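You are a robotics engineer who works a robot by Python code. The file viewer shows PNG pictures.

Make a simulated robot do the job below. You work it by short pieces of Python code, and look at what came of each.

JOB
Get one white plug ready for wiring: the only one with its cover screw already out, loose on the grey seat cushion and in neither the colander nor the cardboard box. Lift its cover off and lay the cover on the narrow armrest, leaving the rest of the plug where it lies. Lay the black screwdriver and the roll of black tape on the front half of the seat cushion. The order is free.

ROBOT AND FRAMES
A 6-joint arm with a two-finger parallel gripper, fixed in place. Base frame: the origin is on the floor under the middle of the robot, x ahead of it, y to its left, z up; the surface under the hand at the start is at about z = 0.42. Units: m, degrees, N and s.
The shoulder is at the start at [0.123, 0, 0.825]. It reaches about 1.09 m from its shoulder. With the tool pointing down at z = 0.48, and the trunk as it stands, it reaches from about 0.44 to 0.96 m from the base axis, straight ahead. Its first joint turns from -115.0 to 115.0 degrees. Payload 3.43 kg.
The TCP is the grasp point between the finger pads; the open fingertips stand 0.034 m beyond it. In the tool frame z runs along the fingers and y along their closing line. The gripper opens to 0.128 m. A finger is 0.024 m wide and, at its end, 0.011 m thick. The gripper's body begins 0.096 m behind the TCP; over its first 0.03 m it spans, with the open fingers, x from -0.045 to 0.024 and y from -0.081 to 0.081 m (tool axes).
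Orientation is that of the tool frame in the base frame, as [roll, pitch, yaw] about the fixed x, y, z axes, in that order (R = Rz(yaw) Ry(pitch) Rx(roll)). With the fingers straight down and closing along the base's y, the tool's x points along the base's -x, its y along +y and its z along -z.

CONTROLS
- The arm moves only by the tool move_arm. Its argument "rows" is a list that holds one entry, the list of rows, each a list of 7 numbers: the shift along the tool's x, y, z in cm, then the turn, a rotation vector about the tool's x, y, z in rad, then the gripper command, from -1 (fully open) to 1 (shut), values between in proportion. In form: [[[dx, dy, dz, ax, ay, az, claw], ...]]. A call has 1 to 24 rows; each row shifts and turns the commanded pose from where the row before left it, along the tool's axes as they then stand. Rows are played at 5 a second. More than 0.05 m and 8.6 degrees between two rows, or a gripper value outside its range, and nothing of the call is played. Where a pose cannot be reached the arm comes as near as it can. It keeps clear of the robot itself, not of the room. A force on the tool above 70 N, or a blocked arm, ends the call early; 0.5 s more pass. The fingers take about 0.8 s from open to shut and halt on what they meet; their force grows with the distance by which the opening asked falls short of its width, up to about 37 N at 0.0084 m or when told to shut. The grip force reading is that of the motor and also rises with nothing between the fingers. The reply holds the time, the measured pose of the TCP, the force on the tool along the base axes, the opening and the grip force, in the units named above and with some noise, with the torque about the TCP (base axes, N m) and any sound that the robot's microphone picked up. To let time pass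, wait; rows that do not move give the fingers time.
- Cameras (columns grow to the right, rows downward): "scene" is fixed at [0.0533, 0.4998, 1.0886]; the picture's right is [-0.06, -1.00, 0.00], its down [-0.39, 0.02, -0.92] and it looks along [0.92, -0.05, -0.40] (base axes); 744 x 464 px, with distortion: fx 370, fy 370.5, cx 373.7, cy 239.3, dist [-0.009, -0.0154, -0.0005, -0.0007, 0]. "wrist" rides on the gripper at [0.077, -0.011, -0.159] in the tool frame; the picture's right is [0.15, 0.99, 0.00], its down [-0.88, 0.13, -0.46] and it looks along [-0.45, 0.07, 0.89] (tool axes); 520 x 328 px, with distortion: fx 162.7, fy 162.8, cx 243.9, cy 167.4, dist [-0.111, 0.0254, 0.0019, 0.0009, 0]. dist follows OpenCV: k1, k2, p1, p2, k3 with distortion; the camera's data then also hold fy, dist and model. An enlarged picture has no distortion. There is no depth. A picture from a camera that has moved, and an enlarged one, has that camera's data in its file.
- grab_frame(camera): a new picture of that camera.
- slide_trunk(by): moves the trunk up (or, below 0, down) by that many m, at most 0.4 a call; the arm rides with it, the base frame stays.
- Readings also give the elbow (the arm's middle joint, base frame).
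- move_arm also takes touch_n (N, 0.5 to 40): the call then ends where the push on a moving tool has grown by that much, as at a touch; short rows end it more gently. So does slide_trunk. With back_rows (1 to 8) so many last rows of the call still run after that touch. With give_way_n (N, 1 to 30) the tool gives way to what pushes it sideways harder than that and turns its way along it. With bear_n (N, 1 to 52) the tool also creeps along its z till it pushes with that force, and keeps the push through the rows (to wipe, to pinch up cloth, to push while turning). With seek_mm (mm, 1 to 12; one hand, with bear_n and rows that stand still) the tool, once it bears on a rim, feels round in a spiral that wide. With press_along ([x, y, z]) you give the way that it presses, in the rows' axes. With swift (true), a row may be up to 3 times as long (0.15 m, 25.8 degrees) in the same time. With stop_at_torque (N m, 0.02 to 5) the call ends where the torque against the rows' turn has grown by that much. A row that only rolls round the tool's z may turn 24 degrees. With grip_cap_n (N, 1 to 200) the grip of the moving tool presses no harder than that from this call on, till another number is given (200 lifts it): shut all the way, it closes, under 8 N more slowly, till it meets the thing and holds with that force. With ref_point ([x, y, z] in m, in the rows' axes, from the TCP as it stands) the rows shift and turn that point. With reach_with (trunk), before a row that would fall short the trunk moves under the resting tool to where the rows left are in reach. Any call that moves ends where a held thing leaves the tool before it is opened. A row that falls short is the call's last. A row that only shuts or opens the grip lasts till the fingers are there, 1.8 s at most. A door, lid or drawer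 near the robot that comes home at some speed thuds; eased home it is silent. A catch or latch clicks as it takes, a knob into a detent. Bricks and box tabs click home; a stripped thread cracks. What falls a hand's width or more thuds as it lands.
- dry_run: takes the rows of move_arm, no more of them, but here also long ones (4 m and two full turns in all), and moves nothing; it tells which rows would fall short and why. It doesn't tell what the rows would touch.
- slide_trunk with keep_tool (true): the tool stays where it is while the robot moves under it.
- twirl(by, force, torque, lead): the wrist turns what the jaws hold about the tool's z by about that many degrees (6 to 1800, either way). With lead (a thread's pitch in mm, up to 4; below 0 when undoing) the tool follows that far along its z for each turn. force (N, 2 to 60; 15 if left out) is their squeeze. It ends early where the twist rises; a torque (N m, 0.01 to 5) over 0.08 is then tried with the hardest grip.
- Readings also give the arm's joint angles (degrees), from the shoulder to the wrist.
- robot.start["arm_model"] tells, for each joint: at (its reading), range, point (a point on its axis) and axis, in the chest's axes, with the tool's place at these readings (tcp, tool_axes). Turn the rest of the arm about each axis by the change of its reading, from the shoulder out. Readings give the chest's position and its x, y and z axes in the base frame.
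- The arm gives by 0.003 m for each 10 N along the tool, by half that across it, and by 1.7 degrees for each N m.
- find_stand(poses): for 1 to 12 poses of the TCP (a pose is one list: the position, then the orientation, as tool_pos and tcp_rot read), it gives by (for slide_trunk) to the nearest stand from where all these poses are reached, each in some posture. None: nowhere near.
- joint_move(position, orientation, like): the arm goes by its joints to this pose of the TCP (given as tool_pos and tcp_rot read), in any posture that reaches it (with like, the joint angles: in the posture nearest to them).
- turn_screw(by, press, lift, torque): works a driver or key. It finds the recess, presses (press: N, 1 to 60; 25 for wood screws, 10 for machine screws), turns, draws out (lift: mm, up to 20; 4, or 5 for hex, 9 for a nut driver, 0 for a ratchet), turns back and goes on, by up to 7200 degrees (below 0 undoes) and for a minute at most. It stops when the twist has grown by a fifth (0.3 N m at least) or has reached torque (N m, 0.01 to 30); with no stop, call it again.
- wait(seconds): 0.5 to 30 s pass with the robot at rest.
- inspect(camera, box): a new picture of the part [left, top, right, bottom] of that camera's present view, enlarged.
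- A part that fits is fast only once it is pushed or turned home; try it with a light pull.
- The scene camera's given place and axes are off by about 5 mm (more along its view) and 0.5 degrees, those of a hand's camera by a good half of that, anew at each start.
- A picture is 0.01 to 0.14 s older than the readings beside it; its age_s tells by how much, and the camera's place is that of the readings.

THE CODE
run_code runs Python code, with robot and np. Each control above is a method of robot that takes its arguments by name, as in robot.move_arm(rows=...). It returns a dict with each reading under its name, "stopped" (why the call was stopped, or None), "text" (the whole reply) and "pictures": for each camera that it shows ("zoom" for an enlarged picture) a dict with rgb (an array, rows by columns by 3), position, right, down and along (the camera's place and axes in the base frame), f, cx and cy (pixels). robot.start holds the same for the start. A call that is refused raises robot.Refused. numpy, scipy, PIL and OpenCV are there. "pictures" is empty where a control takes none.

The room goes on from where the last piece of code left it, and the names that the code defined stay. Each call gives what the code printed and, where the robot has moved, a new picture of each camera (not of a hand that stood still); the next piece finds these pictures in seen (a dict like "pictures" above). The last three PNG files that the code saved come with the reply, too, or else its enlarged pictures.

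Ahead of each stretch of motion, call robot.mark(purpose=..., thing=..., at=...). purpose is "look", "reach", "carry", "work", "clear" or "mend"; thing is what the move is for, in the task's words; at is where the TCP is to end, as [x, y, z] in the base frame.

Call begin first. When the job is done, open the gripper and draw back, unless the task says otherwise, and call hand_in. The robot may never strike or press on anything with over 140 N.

Request:
begin()

```text
The code runs in /workdir/runs/start0.
time_s: 0.0
tool_pos: [0.5753, 0.0356, 0.8067]
tcp_rot: [-180.0, 0.0, 180.0]
contact_force: [0.1, -0.8, -0.4]
wrist_torque: [0.01, 0.01, -0.01]
finger_gap: 0.1283
finger_force: 0.2
joint angles: [-4.5, 4.4, 0.0, 116.9, 0.0, 58.7, 4.5]
elbow: [0.194, 0.0064, 1.2393]
trunk travel left (down, up): [-0.34, 0.45]
chest position: [0.1235, -0.0014, 0.8248]
chest axes: [[1.0, -0.0002, 0.0], [0.0002, 1.0, 0.0], [0.0, 0.0, 1.0]]
at 0 s; pictures: scene, wrist
```

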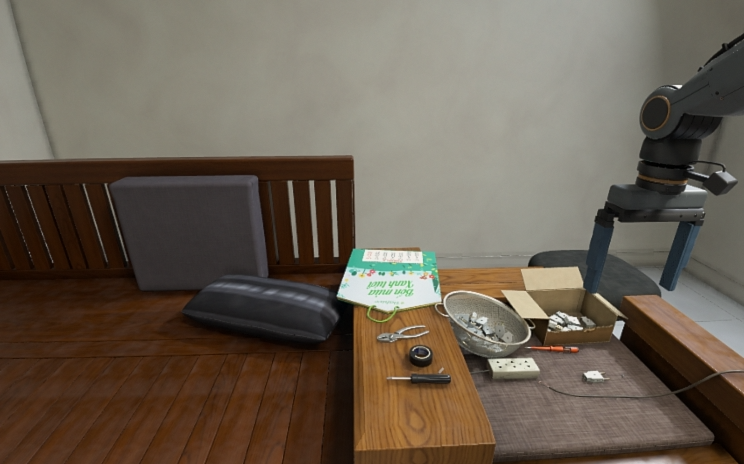

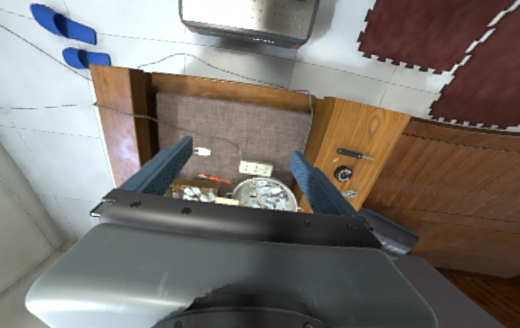

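```python
import os, json
from PIL import Image
print(robot.start.keys())
print(robot.start['arm_model'])
for k,p in robot.start['pictures'].items():
    print(k,{a:b for a,b in p.items() if a!='rgb'})
r=robot.inspect(camera='scene',box=[340,230,744,464])
p=r['pictures']['zoom']; print({a:b for a,b in p.items() if a!='rgb'}, p['rgb'].shape); z1=p
r=robot.inspect(camera='scene',box=[540,340,664,418]); z2=r['pictures']['zoom']
r=robot.inspect(camera='scene',box=[360,320,484,398]); z3=r['pictures']['zoom']
```

```text
dict_keys(['stopped', 'text', 'time_s', 'tool_pos', 'tcp_rot', 'contact_force', 'wrist_torque', 'finger_gap', 'finger_force', 'joint angles', 'elbow', 'trunk travel left (down, up)', 'chest position', 'chest axes', 'pictures', 'arm_model'])
{'at': [-4.52, 4.4, 0.0, 116.89, 0.0, 58.7, 4.53], 'range': [[-112.0, 112.0], [-18.0, 155.0], [0.0, 0.0], [2.0, 147.0], [-164.0, 164.0], [-115.0, 115.0], [-172.0, 172.0]], 'point': [[0.0, 0.0, -0.0999], [0.0, 0.0, 0.0001], [0.0096, 0.0007, 0.1257], [0.0729, 0.0057, 0.4157], [0.2086, 0.0165, 0.381], [0.4519, 0.0357, 0.2326], [0.4519, 0.0357, 0.1626]], 'axis': [[0.0, 0.0, -1.0], [-0.0788, 0.9969, 0.0], [0.0, 0.0, 0.0], [-0.0788, 0.9969, 0.0], [0.8519, 0.0674, -0.5194], [-0.0788, 0.9969, 0.0], [0.0001, 0.0, -1.0]], 'slides': [False, False, False, False, False, False, False], 'tcp': [0.452, 0.0357, -0.0184], 'tool_axes': [[-1.0, 0.0001, -0.0001], [0.0001, 1.0, 0.0], [0.0001, 0.0, -1.0]]}
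scene {'position': array([0.0533, 0.4998, 1.0886]), 'right': array([-0.0557, -0.9984,  0.    ]), 'down': array([-0.3947,  0.022 , -0.9185]), 'along': array([ 0.9171, -0.0511, -0.3953]), 'f': 370.0, 'cx': 373.7, 'cy': 239.3, 'fy': 370.5, 'dist': array([-0.009 , -0.0154, -0.0005, -0.0007,  0.    ]), 'model': 'radial', 'age_s': 0.025}
wrist {'position': array([0.4996, 0.0246, 0.9656]), 'right': array([-1.461e-01,  9.893e-01,  3.000e-04]), 'down': array([0.8804, 0.1299, 0.4561]), 'along': array([ 0.4511,  0.0669, -0.8899]), 'f': 162.7, 'cx': 243.9, 'cy': 167.4, 'fy': 162.8, 'dist': array([-0.111 ,  0.0254,  0.0019,  0.0009,  0.    ]), 'model': 'radial', 'age_s': 0.027}
{'position': array([0.0533, 0.4998, 1.0886]), 'right': array([-0.0557, -0.9984,  0.    ]), 'down': array([-0.3947,  0.022 , -0.9185]), 'along': array([ 0.9171, -0.0511, -0.3953]), 'f': 648.1, 'cx': 59.1, 'cy': 31.5, 'age_s': 0.025} (462, 744, 3)
at 0 s; pictures: 002_zoom.png, 003_zoom.png, 004_zoom.png
```

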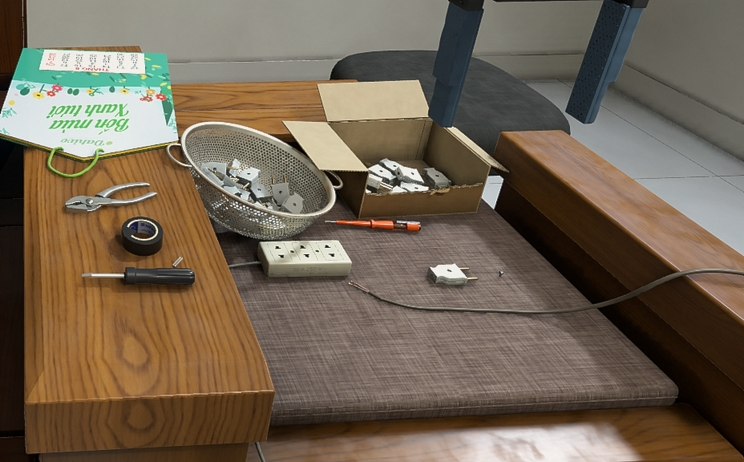

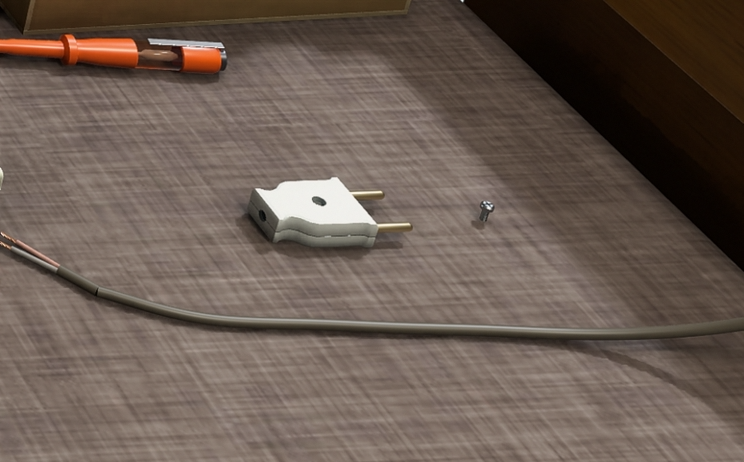

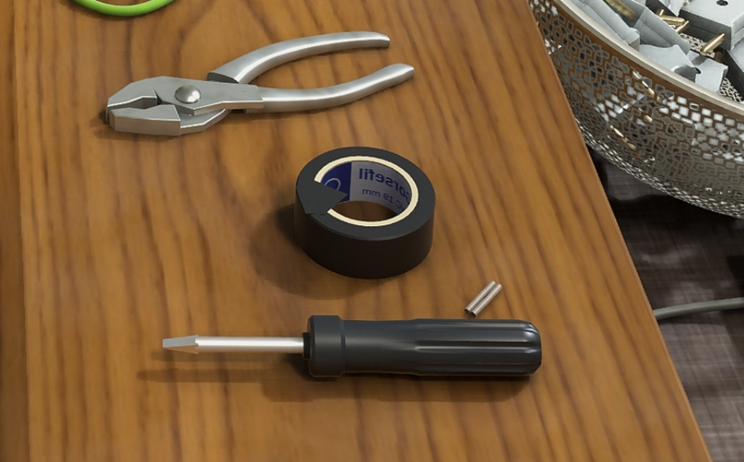

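```python
w1=robot.inspect(camera='wrist',box=[80,50,420,230])['pictures']['zoom']
w2=robot.inspect(camera='wrist',box=[160,120,250,177])['pictures']['zoom']
w3=robot.inspect(camera='wrist',box=[305,140,395,197])['pictures']['zoom']
for p in (w1,w2,w3,z2,z3): print({a:b for a,b in p.items() if a!='rgb'}, p['rgb'].shape)
```

```text
{'position': array([0.4996, 0.0246, 0.9656]), 'right': array([-1.461e-01,  9.893e-01,  3.000e-04]), 'down': array([0.8804, 0.1299, 0.4561]), 'along': array([ 0.4511,  0.0669, -0.8899]), 'f': 218.0, 'cx': 251.6, 'cy': 207.3, 'age_s': 0.027} (327, 520, 3)
{'position': array([0.4996, 0.0246, 0.9656]), 'right': array([-1.461e-01,  9.893e-01,  3.000e-04]), 'down': array([0.8804, 0.1299, 0.4561]), 'along': array([ 0.4511,  0.0669, -0.8899]), 'f': 896.8, 'cx': 483.9, 'cy': 272.9, 'age_s': 0.027} (327, 520, 3)
{'position': array([0.4996, 0.0246, 0.9656]), 'right': array([-1.461e-01,  9.893e-01,  3.000e-04]), 'down': array([0.8804, 0.1299, 0.4561]), 'along': array([ 0.4511,  0.0669, -0.8899]), 'f': 816.6, 'cx': -311.2, 'cy': 159.4, 'age_s': 0.027} (327, 520, 3)
{'position': array([0.0533, 0.4998, 1.0886]), 'right': array([-0.0557, -0.9984,  0.    ]), 'down': array([-0.3947,  0.022 , -0.9185]), 'along': array([ 0.9171, -0.0511, -0.3953]), 'f': 2096.3, 'cx': -943.1, 'cy': -572.9, 'age_s': 0.025} (462, 744, 3)
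{'position': array([0.0533, 0.4998, 1.0886]), 'right': array([-0.0557, -0.9984,  0.    ]), 'down': array([-0.3947,  0.022 , -0.9185]), 'along': array([ 0.9171, -0.0511, -0.3953]), 'f': 2173.6, 'cx': 86.6, 'cy': -473.8, 'age_s': 0.025} (462, 744, 3)
at 0 s; pictures: 005_zoom.png, 006_zoom.png, 007_zoom.png
```

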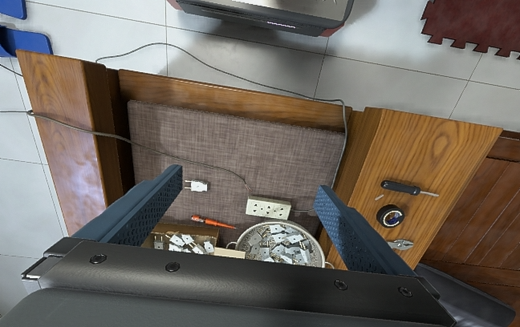

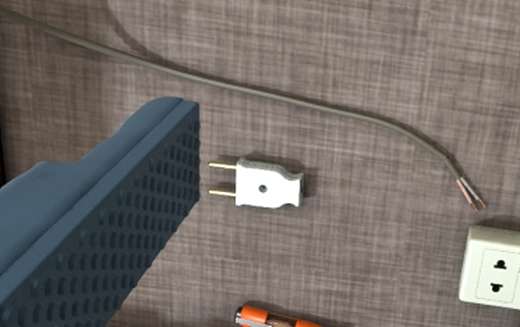

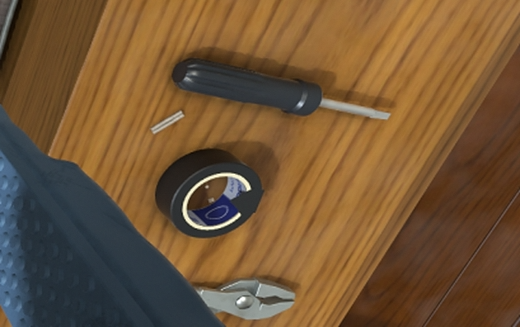

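```python
import cv2
from scipy.spatial.transform import Rotation as Rot
def ray(p,u,v):
    if 'dist' in p and p['dist'] is not None:
        K=np.array([[p['f'],0,p['cx']],[0,p.get('fy',p['f']),p['cy']],[0,0,1]])
        x,y=cv2.undistortPointsIter(np.array([[[u,v]]],float),K,np.array(p['dist']),None,None,(3,50,1e-9))[0,0]
    else:
        x,y=(u-p['cx'])/p['f'],(v-p['cy'])/p['f']
    d=np.array(p['right'])*x+np.array(p['down'])*y+np.array(p['along'])
    return np.array(p['position'],float),d/np.linalg.norm(d)
def tri(*obs):
    A=np.zeros((3,3));b=np.zeros(3);rs=[]
    for p,u,v in obs:
        o,d=ray(p,u,v);M=np.eye(3)-np.outer(d,d);A+=M;b+=M@o;rs.append((o,M))
    X=np.linalg.solve(A,b)
    return X.round(4),[round(float(np.linalg.norm(M@(X-o))),4) for o,M in rs]
def onz(p,u,v,z):
    o,d=ray(p,u,v);return (o+d*(z-o[2])/d[2]).round(4)
def proj(p,X):
    X=np.atleast_2d(np.array(X,float))-p['position']
    c=np.stack([X@p['right'],X@p['down'],X@p['along']],1)
    if 'dist' in p:
        K=np.array([[p['f'],0,p['cx']],[0,p.get('fy',p['f']),p['cy']],[0,0,1]])
        return cv2.projectPoints(c,np.zeros(3),np.zeros(3),K,np.array(p['dist']))[0][:,0]
    return np.stack([c[:,0]/c[:,2]*p['f']+p['cx'],c[:,1]/c[:,2]*p['f']+p['cy']],1)
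print('hole',tri((z2,319,201),(w2,263,188)))
print('pin near',tri((z2,411,227),(w2,209,164)))
print('pin far',tri((z2,383,194),(w2,209,191)))
print('wire end',tri((z2,99,291),(w2,448,161)))
print('sd tip',tri((z3,163,344),(w3,390,116)))
print('sd collar',tri((z3,305,345),(w3,322,102)))
print('sd end',tri((z3,541,347),(w3,173,72)))
print('tape top c',tri((z3,366,191),(w3,217,201)))
print('ferrule',tri((z3,483,298),(w3,168,122)))
print('plier',tri((z3,187,94),(w3,245,301)))
print('wide arm corner L',tri((z1,24,403),(w1,502,129)))
print('wide arm corner R',tri((z1,274,391),(w1,383,109)))
print('cushion corner R',tri((z1,677,388),(w1,128,101)))
```

```text
hole (array([ 0.7346, -0.0896,  0.4144]), [0.0042, 0.0042])
pin near (array([ 0.7263, -0.1275,  0.4056]), [0.0046, 0.0046])
pin far (array([ 0.7451, -0.127 ,  0.4067]), [0.0045, 0.0045])
wire end (array([0.6997, 0.0277, 0.4066]), [0.0058, 0.0058])
sd tip (array([0.626 , 0.4436, 0.5403]), [0.0041, 0.0041])
sd collar (array([0.6211, 0.3965, 0.5439]), [0.0056, 0.0056])
sd end (array([0.6201, 0.3139, 0.5367]), [0.0035, 0.0035])
tape top c (array([0.6884, 0.3632, 0.5495]), [0.0042, 0.0042])
ferrule (array([0.651 , 0.3269, 0.5313]), [0.0042, 0.0042])
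plier (array([0.7606, 0.4217, 0.5395]), [0.0039, 0.0039])
wide arm corner L (array([0.4839, 0.5107, 0.5203]), [0.0026, 0.0026])
wide arm corner R (array([0.4836, 0.2685, 0.5196]), [0.0029, 0.0029])
cushion corner R (array([ 0.5525, -0.2626,  0.3945]), [0.0013, 0.0013])
at 0 s; pictures: none, as the robot has not moved
```

```python
stops=[]
def Rm(rpy): return Rot.from_euler('xyz',rpy,degrees=True).as_matrix()
def mosaic(cam,x0,y0,x1,y1,w,h):
    out=[]
    nx=int(np.ceil((x1-x0)/(w*0.9)));ny=int(np.ceil((y1-y0)/(h*0.9)))
    for y in np.linspace(y0,y1-h,ny):
        for x in np.linspace(x0,x1-w,nx):
            r=robot.inspect(camera=cam,box=[int(x),int(y),int(x+w),int(y+h)])
            out.append(r['pictures']['zoom'])
    return out,r
m0,r=mosaic('wrist',60,30,460,230,130,82)
print(len(m0),r.keys()); print(r['text'])
stops.append(m0)
s_f=robot.inspect(camera='scene',box=[565,205,715,300])['pictures']['zoom']
s_arm=robot.inspect(camera='scene',box=[560,280,744,464])['pictures']['zoom']
w_f=robot.inspect(camera='wrist',box=[150,110,350,236])['pictures']['zoom']
```

```text
12 dict_keys(['stopped', 'text', '3.33 times; it has an f, cx and cy of its own', 'pictures'])
3.33 times; it has an f, cx and cy of its own
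at 0 s; pictures: 020_zoom.png, 021_zoom.png, 022_zoom.png
```

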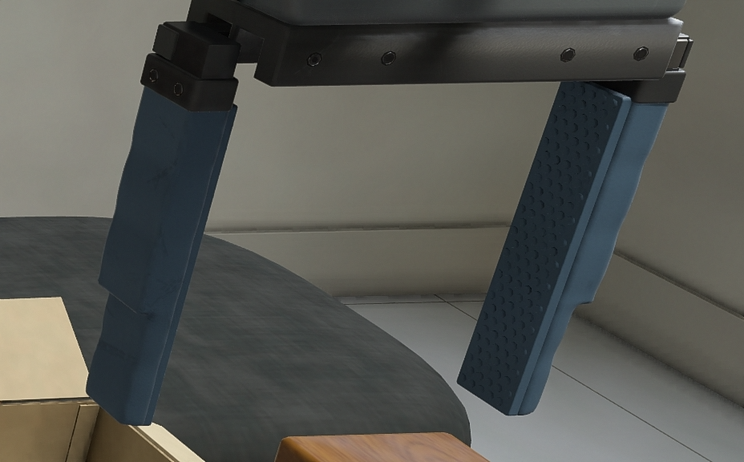

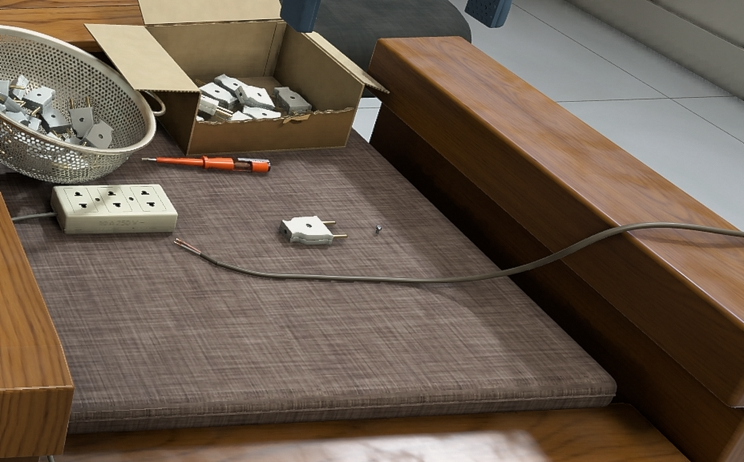

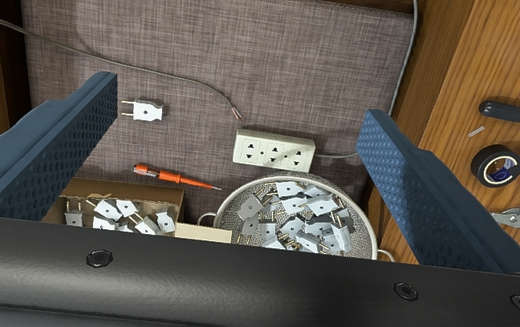

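```python
state={'pos':np.array(robot.start['tool_pos'],float),'R':Rm(robot.start['tcp_rot']),'claw':-1.0}
poses=[(state['pos'].copy(),state['R'].copy())]
R0=np.array([[-1,0,0],[0,1,0],[0,0,-1.]])
def Rdown(yaw): return Rot.from_euler('z',yaw,degrees=True).as_matrix()@R0
def claw(g): return float(np.clip(1-2*g/0.128,-1,1))
def plan(way,R1=None,c1=None,step=0.04,astep=7.5,blend=0.04,rot_span=(0,1),claw_span=(0,1),nmin=2):
    P=[state['pos']]+[np.array(w,float) for w in way]
    pts=[P[0]]
    for i in range(1,len(P)-1):
        a,b,c=P[i-1],P[i],P[i+1]
        la,lc=np.linalg.norm(a-b),np.linalg.norm(c-b)
        ra,rc=min(blend,la*0.5),min(blend,lc*0.5)
        s,e=b+(a-b)/la*ra,b+(c-b)/lc*rc
        for t in np.linspace(0,1,15): pts.append((1-t)**2*s+2*t*(1-t)*b+t*t*e)
    pts.append(P[-1]);pts=np.array(pts)
    L=np.r_[0,np.cumsum(np.linalg.norm(np.diff(pts,axis=0),axis=1))]
    Ra=state['R'];R1=Ra if R1 is None else R1
    rv=Rot.from_matrix(Ra.T@R1).as_rotvec()
    c0=state['claw'];c1=c0 if c1 is None else c1
    for n in range(nmin,60):
        k=np.arange(n);v=np.minimum(1,np.minimum(k+1,n-k)/3.0);s=np.cumsum(v)/v.sum()
        rows=[];p=P[0];R=Ra;ok=True
        for si in s:
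            q=np.array([np.interp(si*L[-1],L,pts[:,j]) for j in range(3)])
            sr=np.clip((si-rot_span[0])/(rot_span[1]-rot_span[0]),0,1)
            sc=np.clip((si-claw_span[0])/(claw_span[1]-claw_span[0]),0,1)
            Rn=Ra@Rot.from_rotvec(rv*sr).as_matrix()
            d=R.T@(q-p);a=Rot.from_matrix(R.T@Rn).as_rotvec()
            if np.linalg.norm(d)>step or np.degrees(np.linalg.norm(a))>astep: ok=False;break
            rows.append([float(x) for x in [*(d*100),*a,c0+(c1-c0)*sc]]);p,R=q,Rn
        if ok: return rows
def upd(r,c=None):
    state['pos']=np.array(r['tool_pos'],float);state['R']=Rm(r['tcp_rot'])
    if c is not None: state['claw']=c
    print({k:r.get(k) for k in ('stopped','time_s','tool_pos','tcp_rot','contact_force','wrist_torque','finger_gap','finger_force','joint angles')})
    for l in r['text'].split('\n'):
        if 'sound' in l or 'heard' in l: print(l)
    return r
def go(way,R1=None,c1=None,kw={},**k):
    rows=plan(way,R1,c1,**k);print(len(rows),'rows')
    assert len(rows)<=24
    r=robot.move_arm(rows=[rows],**kw)
    return upd(r,rows[-1][6])
tgt=[0.686,0.362,0.655]
rows=plan([[0.686,0.362,0.72],tgt],Rdown(20),claw(0.08))
print(robot.dry_run(rows=[rows])['text'])
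print(robot.find_stand(poses=[[0.686,0.362,0.56,180,0,200],[0.62,0.35,0.56,180,0,270],[0.63,0.125,0.44,180,0,230],[0.61,-0.04,0.44,180,0,270],[0.735,-0.09,0.44,180,0,270],[0.76,-0.37,0.56,180,0,270]])['text'])
robot.mark(purpose='reach',thing='roll of black tape',at=tgt)
r=go([[0.686,0.362,0.72],tgt],Rdown(20),claw(0.08))
print(r['text'])
```

```text
every row is in reach
by: -0.1
13 rows
{'stopped': None, 'time_s': 3.4, 'tool_pos': [0.6856, 0.3614, 0.6526], 'tcp_rot': [-179.9, -0.1, -160.0], 'contact_force': [0.2, 0.8, 0.2], 'wrist_torque': [0.02, 0.0, -0.02], 'finger_gap': 0.0786, 'finger_force': 0.0, 'joint angles': [-32.7, 40.7, 0.0, 85.1, 0.1, 54.3, 12.7]}
time_s: 3.4
tool_pos: [0.6856, 0.3614, 0.6526]
tcp_rot: [-179.9, -0.1, -160.0]
contact_force: [0.2, 0.8, 0.2]
wrist_torque: [0.02, 0.0, -0.02]
finger_gap: 0.0786
finger_force: 0.0
joint angles: [-32.7, 40.7, 0.0, 85.1, 0.1, 54.3, 12.7]
elbow: [0.3774, 0.1653, 1.1156]
joints allow a turn about the tool's z of: [160.0, -180.0]
trunk travel left (down, up): [-0.34, 0.45]
chest position: [0.1235, -0.0013, 0.8248]
chest axes: [[1.0, 0.0, -0.0001], [0.0, 1.0, -0.0001], [0.0001, 0.0001, 1.0]]
at 3 s; pictures: scene, wrist
```

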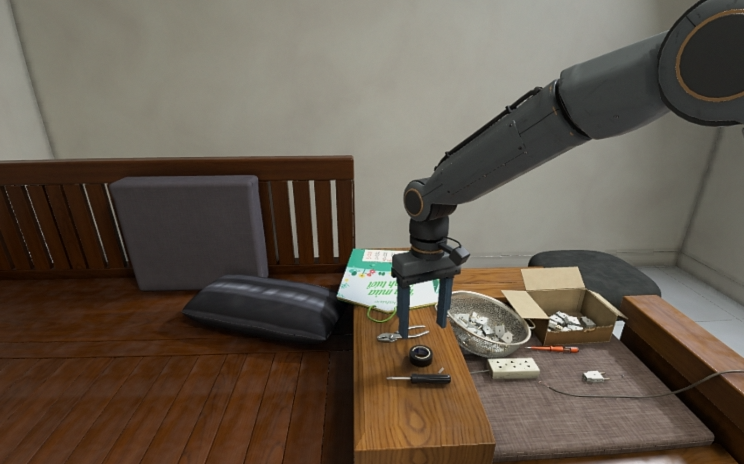

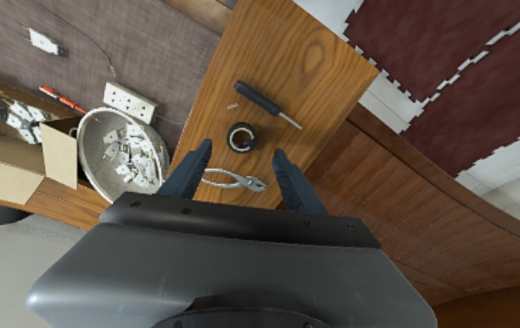

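```python
poses.append((state['pos'].copy(),state['R'].copy()))
m1,_=mosaic('wrist',0,0,400,210,130,82);stops.append(m1)
for P in [[0.686,0.362,0.56,180,0,200],[0.62,0.35,0.56,180,0,270],[0.63,0.125,0.44,180,0,230],[0.61,-0.04,0.44,180,0,270],[0.735,-0.09,0.44,180,0,270],[0.76,-0.37,0.56,180,0,270]]:
    R=state['R'];d=R.T@(np.array(P[:3])-state['pos']);a=Rot.from_matrix(R.T@Rm(P[3:])).as_rotvec()
    print(P,robot.find_stand(poses=[P])['text'],robot.dry_run(rows=[[[*map(float,d*100),*map(float,a),0]]])['text'])
a1=robot.inspect(camera='wrist',box=[180,72,330,167])['pictures']['zoom']
a2=robot.inspect(camera='wrist',box=[198,112,285,167])['pictures']['zoom']
a3=robot.inspect(camera='scene',box=[350,300,490,388])['pictures']['zoom']
```

```text
[0.686, 0.362, 0.56, 180, 0, 200] by: 0.0 every row is in reach
[0.62, 0.35, 0.56, 180, 0, 270] by: 0.0 every row is in reach
[0.63, 0.125, 0.44, 180, 0, 230] by: 0.0 every row is in reach
[0.61, -0.04, 0.44, 180, 0, 270] by: 0.0 every row is in reach
[0.735, -0.09, 0.44, 180, 0, 270] by: 0.0 every row is in reach
[0.76, -0.37, 0.56, 180, 0, 270] by: -0.1 every row is in reach
at 3 s; pictures: scene, wrist, 051_zoom.png, 052_zoom.png, 053_zoom.png
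```

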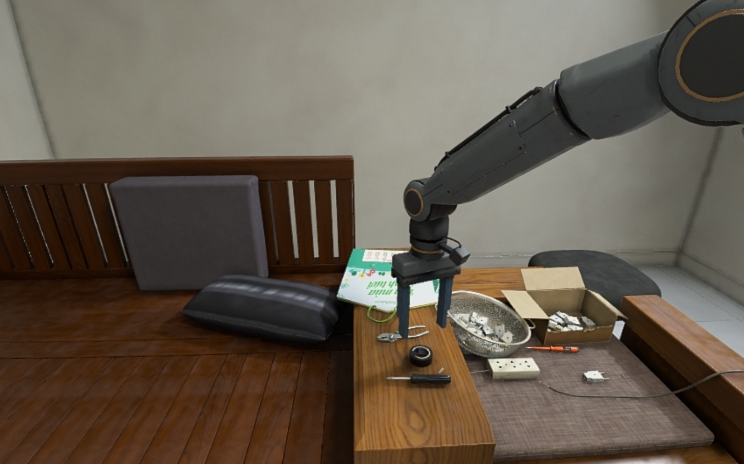

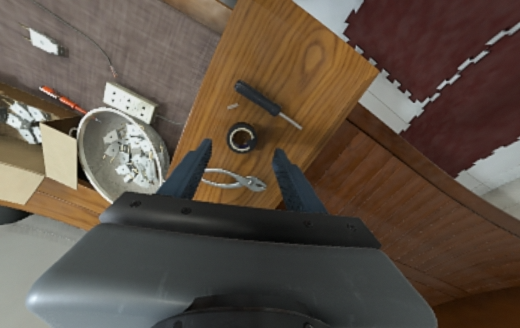

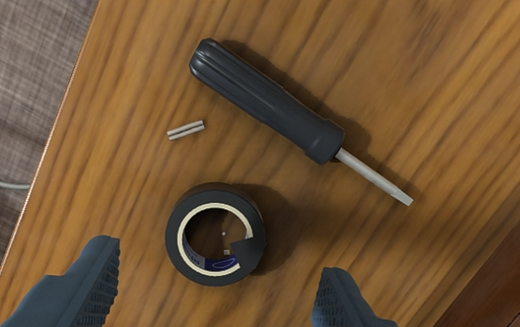

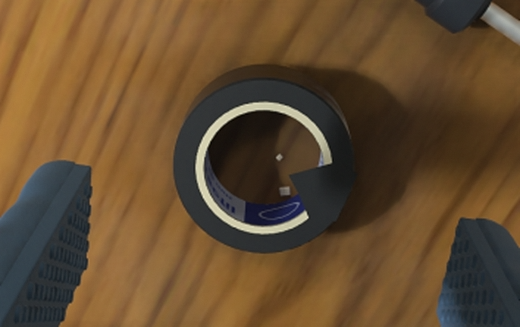

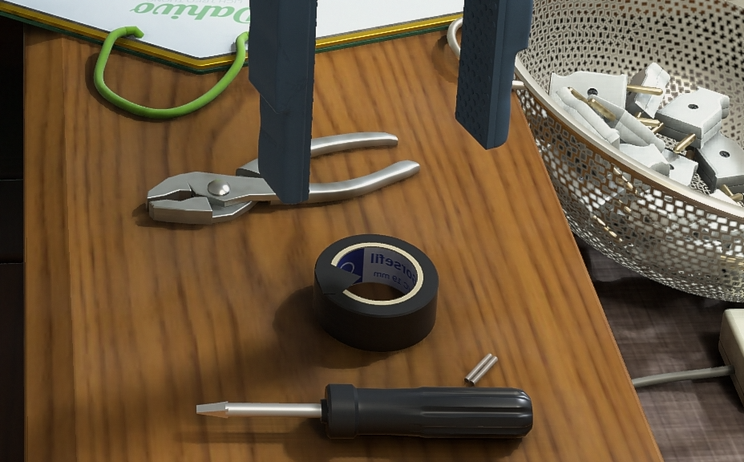

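```python
from scipy.optimize import least_squares
ms,_=mosaic('scene',340,290,744,464,186,116)
def ortho(pics,z,x0,x1,y0,y1,res):
    xs=np.arange(x1,x0,-res);ys=np.arange(y1,y0,-res)
    Y,X=np.meshgrid(ys,xs);P=np.stack([X.ravel(),Y.ravel(),np.full(X.size,z)],1)
    out=np.zeros(X.shape+(3,),np.uint8);best=np.zeros(X.shape);idx=-np.ones(X.shape,int)
    for i,p in enumerate(pics):
        uv=proj(p,P).reshape(X.shape+(2,)).astype(np.float32);h,w=p['rgb'].shape[:2]
        m=np.minimum(np.minimum(uv[...,0],w-1-uv[...,0]),np.minimum(uv[...,1],h-1-uv[...,1]))
        m[((P-p['position'])@p['along']).reshape(X.shape)<0]=-1
        im=cv2.remap(np.ascontiguousarray(p['rgb']).astype(np.uint8),uv[...,0],uv[...,1],cv2.INTER_LINEAR)
        s=m>best;out[s]=im[s];best[s]=m[s];idx[s]=i
    return out,idx,xs,ys
ims=[ortho(m,0.525,0.46,0.82,0.25,0.53,0.001)[0] for m in (ms,m0,m1)]
Image.fromarray(np.hstack(ims)).save('o1.png')
ims=[ortho(m,0.405,0.5,0.95,-0.3,0.27,0.0012)[0] for m in (ms,m0,m1)]
Image.fromarray(np.hstack(ims)).save('o2.png')
print('sd tip',tri((w3,390,116),(a1,411,202)),tri((z3,163,344),(a1,411,202)))
print('ferrule',tri((w3,168,122),(a1,186,130)),tri((z3,483,298),(a1,186,130)))
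print('tape',tri((w3,217,201),(a2,263,167)),tri((z3,366,191),(a2,263,167)))
```

```text
sd tip (array([0.6273, 0.4398, 0.5482]), [0.0004, 0.0004]) (array([0.6272, 0.4432, 0.5355]), [0.0019, 0.0019])
ferrule (array([0.6519, 0.3245, 0.5398]), [0.0004, 0.0004]) (array([0.6541, 0.3238, 0.5235]), [0.0005, 0.0005])
tape (array([0.6887, 0.36  , 0.5582]), [0.0003, 0.0003]) (array([0.6932, 0.3611, 0.5411]), [0.0013, 0.0013])
at 3 s; pictures: o1.png, o2.png
```

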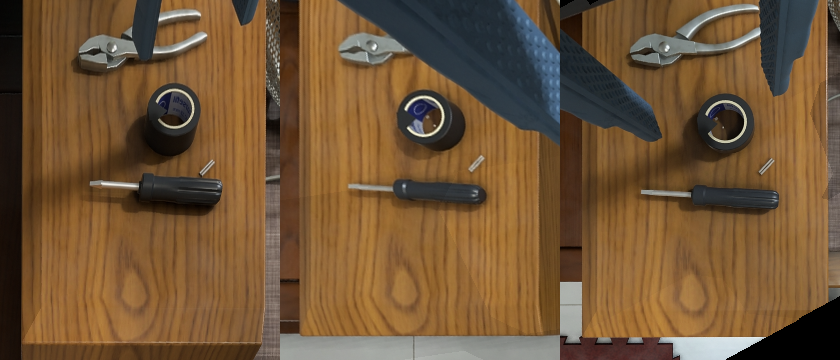

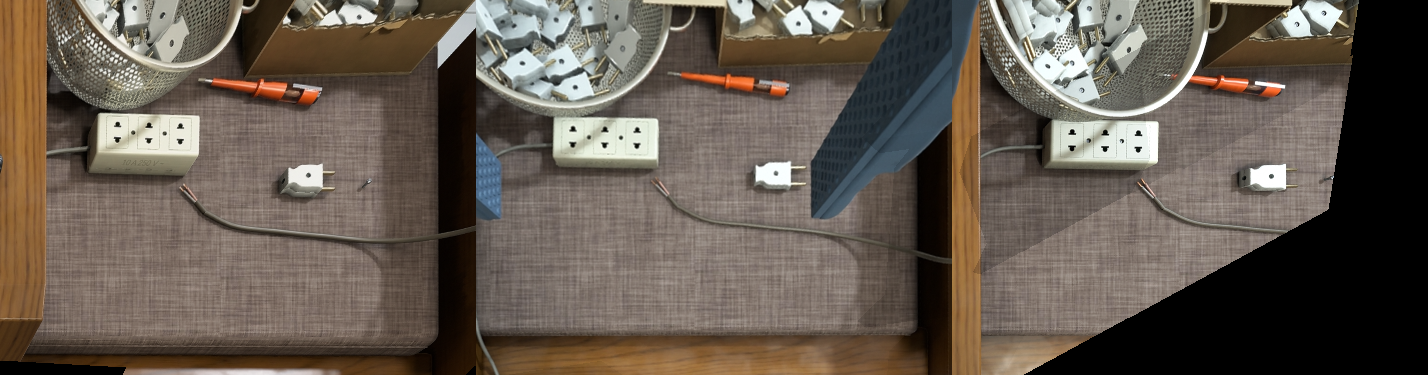

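```python
def hp(im):
    g=cv2.cvtColor(im,cv2.COLOR_RGB2GRAY).astype(np.float32)+5
    g=np.log(g);return cv2.GaussianBlur(g,(0,0),1.0)-cv2.GaussianBlur(g,(0,0),6)
def matches(sets,ref,z,box,res=0.001,half=16,srch=18,stride=20,thr=0.6,mask=None):
    O={k:ortho(v,z,*box,res) for k,v in sets.items()};H={k:hp(o[0]) for k,o in O.items()}
    _,ir,xs,ys=O[ref];T=[];m=half+srch
    for i in range(m,len(xs)-m,stride):
        for j in range(m,len(ys)-m,stride):
            if (ir[i-half:i+half+1,j-half:j+half+1]<0).any():continue
            if mask is not None and not mask(xs[i],ys[j]):continue
            t=H[ref][i-half:i+half+1,j-half:j+half+1]
            tr={ref:np.array([xs[i],ys[j],z])}
            for k in sets:
                if k==ref:continue
                c=cv2.matchTemplate(H[k][i-m:i+m+1,j-m:j+m+1],t,cv2.TM_CCOEFF_NORMED)
                a,b=np.unravel_index(c.argmax(),c.shape)
                if c[a,b]<thr or min(a,b)==0 or max(a,b)==2*srch:continue
                ii,jj=i+a-srch,j+b-srch
                if (O[k][1][ii-half:ii+half+1,jj-half:jj+half+1]<0).any():continue
                da=0.5*(c[a-1,b]-c[a+1,b])/(c[a-1,b]-2*c[a,b]+c[a+1,b]);db=0.5*(c[a,b-1]-c[a,b+1])/(c[a,b-1]-2*c[a,b]+c[a,b+1])
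                tr[k]=np.array([xs[i]-(a+da-srch)*res,ys[j]-(b+db-srch)*res,z])
            if len(tr)>=2:T.append(tr)
    return T
def camR(p):
    M=np.stack([p['right'],p['down'],p['along']],1);u,s,v=np.linalg.svd(M);return u@v
sets={'s':ms,'w0':m0,'w1':m1}
def tobear(T):
    out=[]
    for tr in T:
        o={}
        for k,X in tr.items():
            p=sets[k][0];d=camR(p).T@(X-p['position']);o[k]=d/np.linalg.norm(d)
        out.append(o)
    return out
def maskA(x,y): return 0.50<x<0.74 and 0.285<y<0.495 and not(0.59<x<0.76 and 0.29<y<0.465)
def maskC(x,y): return 0.57<x<0.83 and -0.24<y<0.2 and (x<0.645 or (0.765<x<0.81 and y<0))
TA=tobear(matches(sets,'w1',0.535,(0.44,0.82,0.23,0.55),mask=maskA,stride=14))
TC=tobear(matches(sets,'w0',0.41,(0.52,0.88,-0.3,0.26),mask=maskC,thr=0.5,srch=22))
print(len(TA),sum(len(t)==3 for t in TA),len(TC),sum(len(t)==3 for t in TC))
def corr(p,e):
    R=camR(p);return np.array(p['position'])+R@e[:3],R@Rot.from_rotvec(e[3:]).as_matrix()
def solve(groups,verbose=True):
    keys=list(sets);wk=[k for k in keys if k[0]=='w']
    allT=[t for g in groups for t in g];gi=np.concatenate([[i]*len(g) for i,g in enumerate(groups)])
    B=np.zeros((len(allT),len(keys),3));V=np.zeros((len(allT),len(keys)))
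    for i,t in enumerate(allT):
        for k,d in t.items():B[i,keys.index(k)]=d;V[i,keys.index(k)]=1
    def f(x,ret=False):
        Os=[];Ds=[]
        for j,k in enumerate(keys):
            e=x[:6] if k[0]=='s' else x[6:12]+x[12+6*wk.index(k):18+6*wk.index(k)]
            o,R=corr(sets[k][0],e);Os.append(o);Ds.append(B[:,j]@R.T)
        Os=np.array(Os);D=np.stack(Ds,1)
        M=(np.eye(3)-D[...,:,None]*D[...,None,:])*V[...,None,None]
        X=np.linalg.solve(M.sum(1),np.einsum('nkij,kj->ni',M,Os)[...,None])[...,0]
        r=np.einsum('nkij,nkj->nki',M,X[:,None]-Os[None])
        if ret:return X,r
        flat=np.concatenate([(X[gi==i,2]-np.median(X[gi==i,2]))/0.003 for i in range(len(groups))])
        return np.r_[r[V>0].ravel()/0.0004,flat,x[:3]/0.006,x[3:6]/0.009,x[6:9]/0.003,x[9:12]/0.005,(x[12:].reshape(-1,6)/np.array([3e-4]*3+[7e-4]*3)).ravel()]
    s=least_squares(f,np.zeros(12+6*len(wk)),loss='soft_l1',x_scale=1e-3)
    s=least_squares(f,s.x,loss='cauchy',x_scale=1e-3)
    X,r=f(s.x,True)
    sd=np.sqrt(np.diag(np.linalg.inv(s.jac.T@s.jac)))
    print('scene',(s.x[:3]*1e3).round(1),np.degrees(s.x[3:6]).round(2),'wrist',(s.x[6:9]*1e3).round(1),np.degrees(s.x[9:12]).round(2),'sd',(sd[:12]*1e3).round(1))
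    print('res mm',np.median(np.linalg.norm(r,axis=2)[V>0])*1e3)
    for i in range(len(groups)):print('z',np.percentile(X[gi==i,2],[10,50,90]).round(4))
    return s.x,X,gi
cal,X,gi=solve([TA,TC])
def C(p):
    scene=np.linalg.norm(np.array(p['position'])-[0.0533,0.4998,1.0886])<1e-3
    o,R=corr(p,cal[:6] if scene else cal[6:12]);q=dict(p);q.update(position=o,right=R[:,0],down=R[:,1],along=R[:,2]);return q
print('sd tip',tri((C(w3),390,116),(C(a1),411,202),(C(z3),163,344)))
print('ferrule',tri((C(w3),168,122),(C(a1),186,130),(C(z3),483,298)))
print('tape',tri((C(w3),217,201),(C(a2),263,167),(C(z3),366,191)))
print('hole',tri((C(z2),319,201),(C(w2),263,188)))
def tips(pos,R,g,zt=0.034): return np.array([pos+R@np.array([sx*0.012,sy*g/2,zt]) for sy in(-1,1) for sx in (-1,1)])
print(proj(C(s_f),tips(*poses[0],0.128)).round(1)); print(proj(C(a3),tips(*poses[1],0.0786)).round(1)); print(proj(C(a2),tips(*poses[1],0.0786)).round(1));print(proj(C(w2),tips(*poses[0],0.128)).round(1))
```

```text
96 87 100 42
scene [ 2.1 -6.5  5.7] [ 0.04 -0.14 -0.22] wrist [ 1.9 -0.7  0.1] [ 0.05 -0.06  0.08] sd [2.1 3.6 2.1 2.6 3.3 2.  4.  2.9 2.9 2.4 2.  3.5]
res mm 0.06995358276240855
z [0.5374 0.5382 0.5385]
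z [0.4183 0.4189 0.4195]
sd tip (array([0.6263, 0.4408, 0.5476]), [0.0004, 0.0001, 0.0004])
ferrule (array([0.6506, 0.3254, 0.5396]), [0.0002, 0.0002, 0.0003])
tape (array([0.6878, 0.3613, 0.5571]), [0.0003, 0.0002, 0.0002])
hole (array([ 0.7285, -0.0821,  0.4327]), [0.0001, 0.0001])
[[460.7 377.8]
 [513.5 412.4]
 [118.3 386.3]
 [159.2 421.6]]
[[455.1 113.4]
 [487.1 146.5]
 [284.  159.8]
 [312.6 195.5]]
[[ 82.4 268.9]
 [ 88.6 164.6]
 [429.9 314.7]
 [454.3 215.7]]
[[194.5 200.7]
 [194.4 100.4]
 [731.5 271.8]
 [759.7 179.4]]
at 3 s; pictures: none, as the robot has not moved
```

```python
print('tape dia',np.linalg.norm(onz(C(a2),174,166,0.557)-onz(C(a2),352,166,0.557)))
tgt=[0.6878,0.3610,0.577]
robot.mark(purpose='reach',thing='roll of black tape',at=tgt)
r=go([tgt],Rdown(20),step=0.025)
if abs(state['pos'][2]-0.577)<0.003 and not r['stopped']:
    r=upd(robot.move_arm(rows=[[[0,0,0,0,0,0,1]]],grip_cap_n=15),1.0)
b1=robot.inspect(camera='wrist',box=[180,100,310,182])['pictures']['zoom']
b2=robot.inspect(camera='scene',box=[350,300,490,388])['pictures']['zoom']
```

```text
tape dia 0.04930638903833867
6 rows
{'stopped': None, 'time_s': 5.0, 'tool_pos': [0.687, 0.3633, 0.5784], 'tcp_rot': [-179.9, -0.1, -160.0], 'contact_force': [0.2, 0.6, -0.2], 'wrist_torque': [0.0, -0.03, -0.01], 'finger_gap': 0.0786, 'finger_force': 0.1, 'joint angles': [-32.7, 46.6, 0.0, 85.9, 0.1, 47.7, 12.6]}
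{'stopped': None, 'time_s': 6.9, 'tool_pos': [0.6871, 0.3635, 0.5784], 'tcp_rot': [-179.9, -0.2, -160.0], 'contact_force': [0.7, 0.7, 0.2], 'wrist_torque': [-0.02, -0.02, 0.01], 'finger_gap': 0.05, 'finger_force': 10.8, 'joint angles': [-32.7, 46.7, 0.0, 85.8, 0.0, 47.8, 12.7]}
at 7 s; pictures: scene, wrist, 063_zoom.png, 064_zoom.png
```

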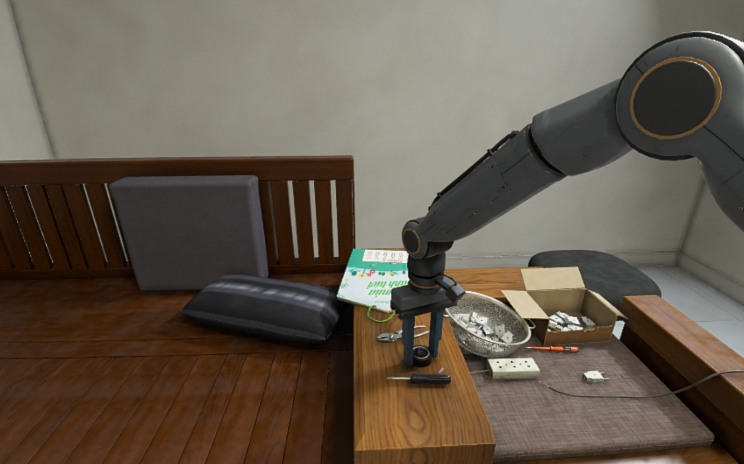

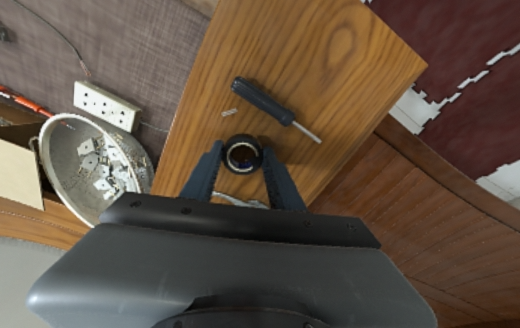

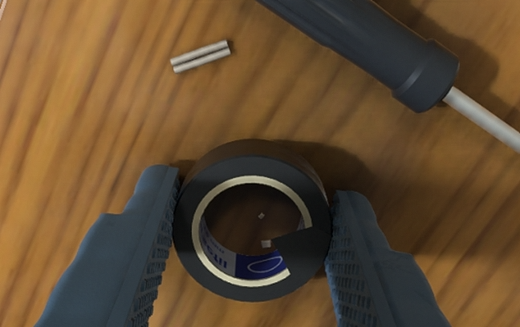

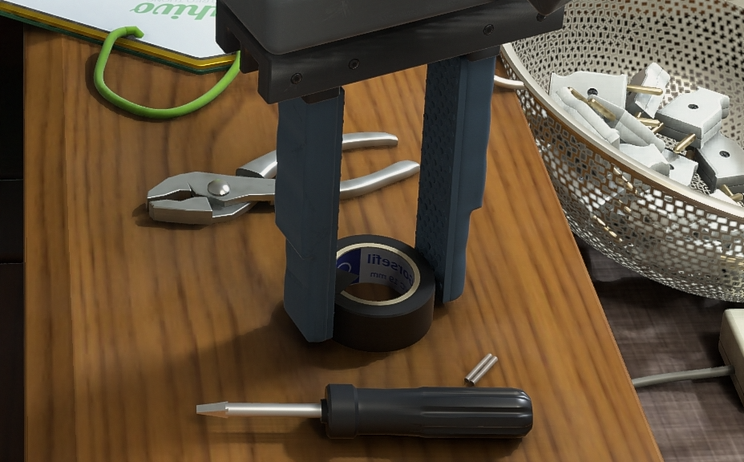

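```python
poses.append((state['pos'].copy(),state['R'].copy()))
m2,_=mosaic('wrist',0,0,420,170,130,82);stops.append(m2)
sd_w=robot.inspect(camera='wrist',box=[215,68,345,150])['pictures']['zoom']
robot.mark(purpose='carry',thing='roll of black tape',at=[0.63,0.125,0.459])
r=go([[0.687,0.3635,0.635],[0.63,0.125,0.62],[0.63,0.125,0.472]],Rdown(45),blend=0.07,rot_span=(0.12,0.85))
if not r['stopped']:
    r=go([state['pos']-[0,0,0.017]],step=0.003,kw=dict(touch_n=2.5))
b2=robot.inspect(camera='scene',box=[480,350,620,438])['pictures']['zoom']
```

```text
13 rows
{'stopped': None, 'time_s': 9.9, 'tool_pos': [0.6291, 0.1231, 0.4711], 'tcp_rot': [179.7, 0.2, -135.1], 'contact_force': [0.4, 0.0, -0.1], 'wrist_torque': [0.0, 0.02, -0.06], 'finger_gap': 0.05, 'finger_force': 14.4, 'joint angles': [-13.6, 44.5, 0.0, 113.2, 0.9, 22.3, -32.2]}
8 rows
{'stopped': "stopped in row 7: the force on the tool changed by as much as was asked; the commanded pose now lies on the row's line, as far along as the tool got", 'time_s': 11.8, 'tool_pos': [0.6318, 0.1247, 0.4587], 'tcp_rot': [179.7, 0.3, -135.1], 'contact_force': [0.9, 0.4, 0.8], 'wrist_torque': [-0.02, -0.03, -0.01], 'finger_gap': 0.05, 'finger_force': 14.7, 'joint angles': [-13.5, 46.2, 0.0, 112.4, 1.0, 21.4, -32.3]}
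at 12 s; pictures: scene, wrist, 077_zoom.png, 078_zoom.png, 081_zoom.png
```

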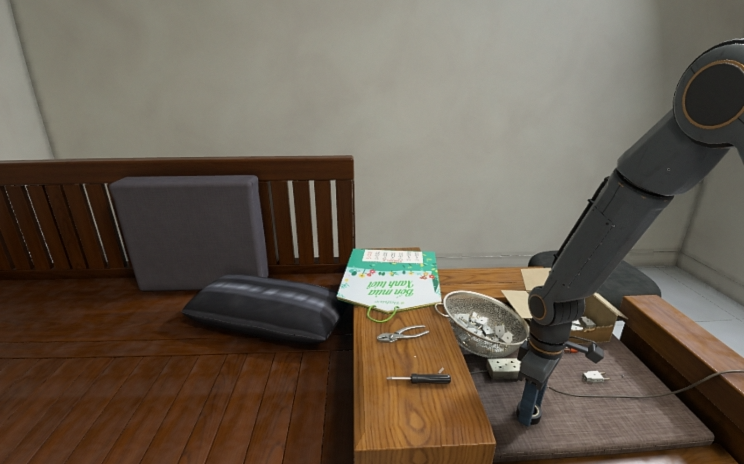

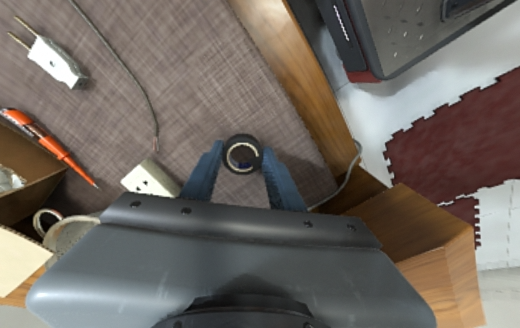

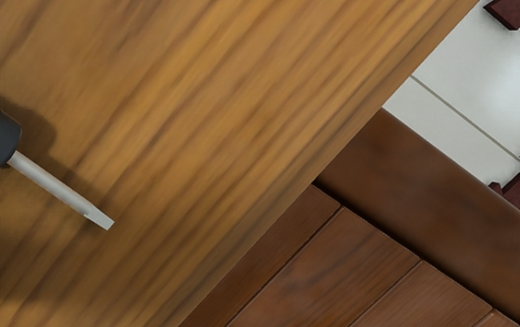

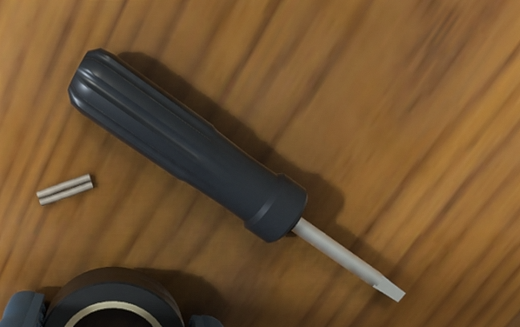

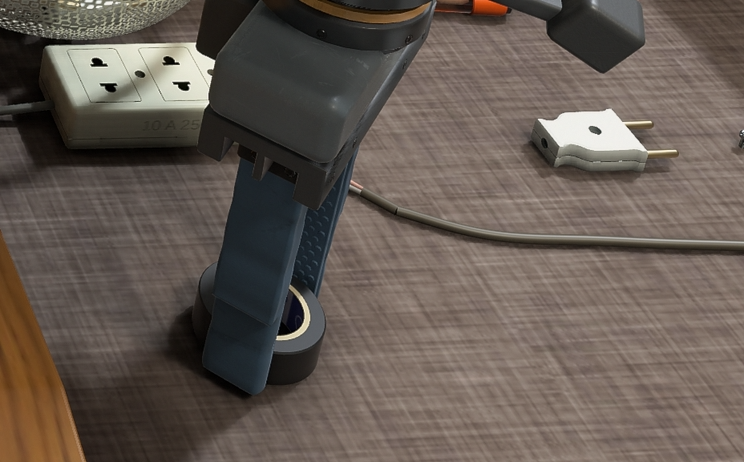

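```python
poses.append((state['pos'].copy(),state['R'].copy()))
m3,_=mosaic('wrist',0,0,350,200,130,82);stops.append(m3)
c3=robot.inspect(camera='scene',box=[360,320,484,398])['pictures']['zoom']
print('tip',tri((C(sd_w),401,297),(C(a1),411,202),(C(z3),163,344)))
print('collar',tri((C(sd_w),297,225),(C(z3),305,345)))
print('end',onz(C(sd_w),77,66,0.548), 'collar',onz(C(sd_w),297,225,0.548),'tip',onz(C(sd_w),401,297,0.548))
print('edges',onz(C(sd_w),130,66,0.548),onz(C(sd_w),92,122,0.548))
print('ferrule',[onz(C(sd_w),u,v,0.54) for u,v in [(89,174),(93,188),(37,192),(41,205)]])
c1=robot.inspect(camera='wrist',box=[0,10,130,100])['pictures']['zoom']
```

```text
tip (array([0.6266, 0.4407, 0.5468]), [0.0004, 0.0005, 0.0001])
collar (array([0.6235, 0.3937, 0.5479]), [0.0012, 0.0012])
end [0.6176 0.3134 0.548 ] collar [0.6241 0.3947 0.548 ] tip [0.6268 0.4397 0.548 ]
edges [0.6105 0.3266 0.548 ] [0.6285 0.3237 0.548 ]
ferrule [array([0.6428, 0.3297, 0.54  ]), array([0.646 , 0.3328, 0.54  ]), array([0.6556, 0.3174, 0.54  ]), array([0.6587, 0.3202, 0.54  ])]
at 12 s; pictures: 091_zoom.png, 092_zoom.png, 093_zoom.png
```

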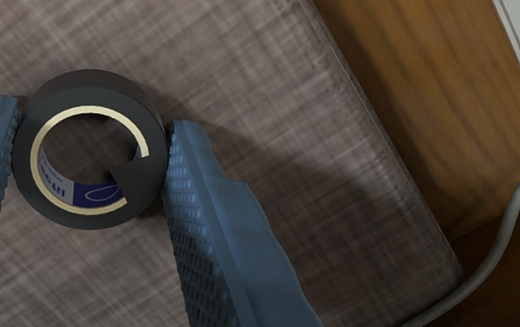

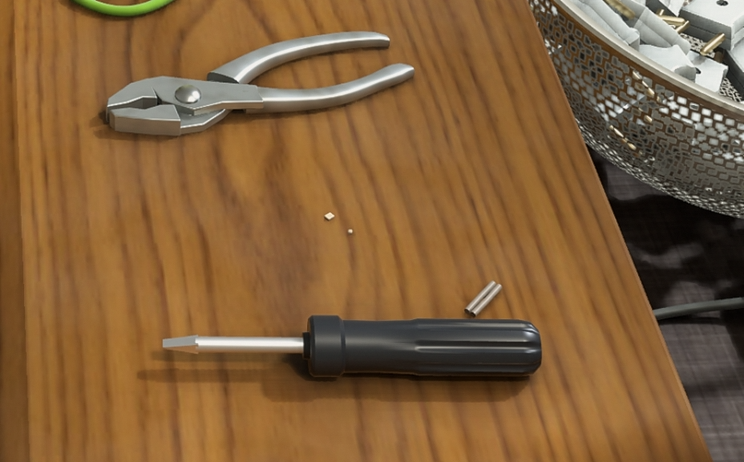

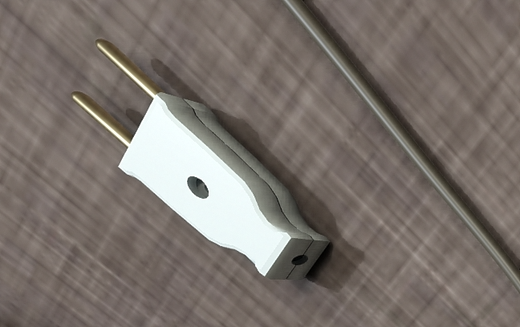

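```python
robot.mark(purpose='clear',thing='roll of black tape',at=[float(v) for v in state['pos']])
r=upd(robot.move_arm(rows=[[[0,0,0,0,0,0,claw(0.068)]]]),claw(0.068))
tgt=[0.621,0.360,0.5765]
robot.mark(purpose='reach',thing='black screwdriver',at=tgt)
r=go([[0.631,0.125,0.635],[0.621,0.360,0.655],tgt],Rdown(85.8),claw(0.046),blend=0.06,rot_span=(0.15,0.8),claw_span=(0.3,0.7))
b1=robot.inspect(camera='wrist',box=[170,100,320,195])['pictures']['zoom']
b2=robot.inspect(camera='scene',box=[360,320,484,398])['pictures']['zoom']
```

```text
{'stopped': None, 'time_s': 12.7, 'tool_pos': [0.6309, 0.1244, 0.4599], 'tcp_rot': [179.7, 0.3, -135.1], 'contact_force': [0.0, 0.3, -0.4], 'wrist_torque': [0.0, 0.0, -0.02], 'finger_gap': 0.0678, 'finger_force': 0.0, 'joint angles': [-13.6, 46.1, 0.0, 112.5, 1.0, 21.3, -32.2]}
14 rows
{'stopped': None, 'time_s': 16.1, 'tool_pos': [0.6214, 0.3593, 0.575], 'tcp_rot': [-179.9, -0.3, -94.3], 'contact_force': [-0.7, 0.5, -0.4], 'wrist_torque': [0.02, 0.02, 0.01], 'finger_gap': 0.0449, 'finger_force': 0.1, 'joint angles': [-36.0, 41.1, 0.0, 97.6, -0.4, 41.4, -49.4]}
at 16 s; pictures: scene, wrist, 096_zoom.png, 097_zoom.png
```

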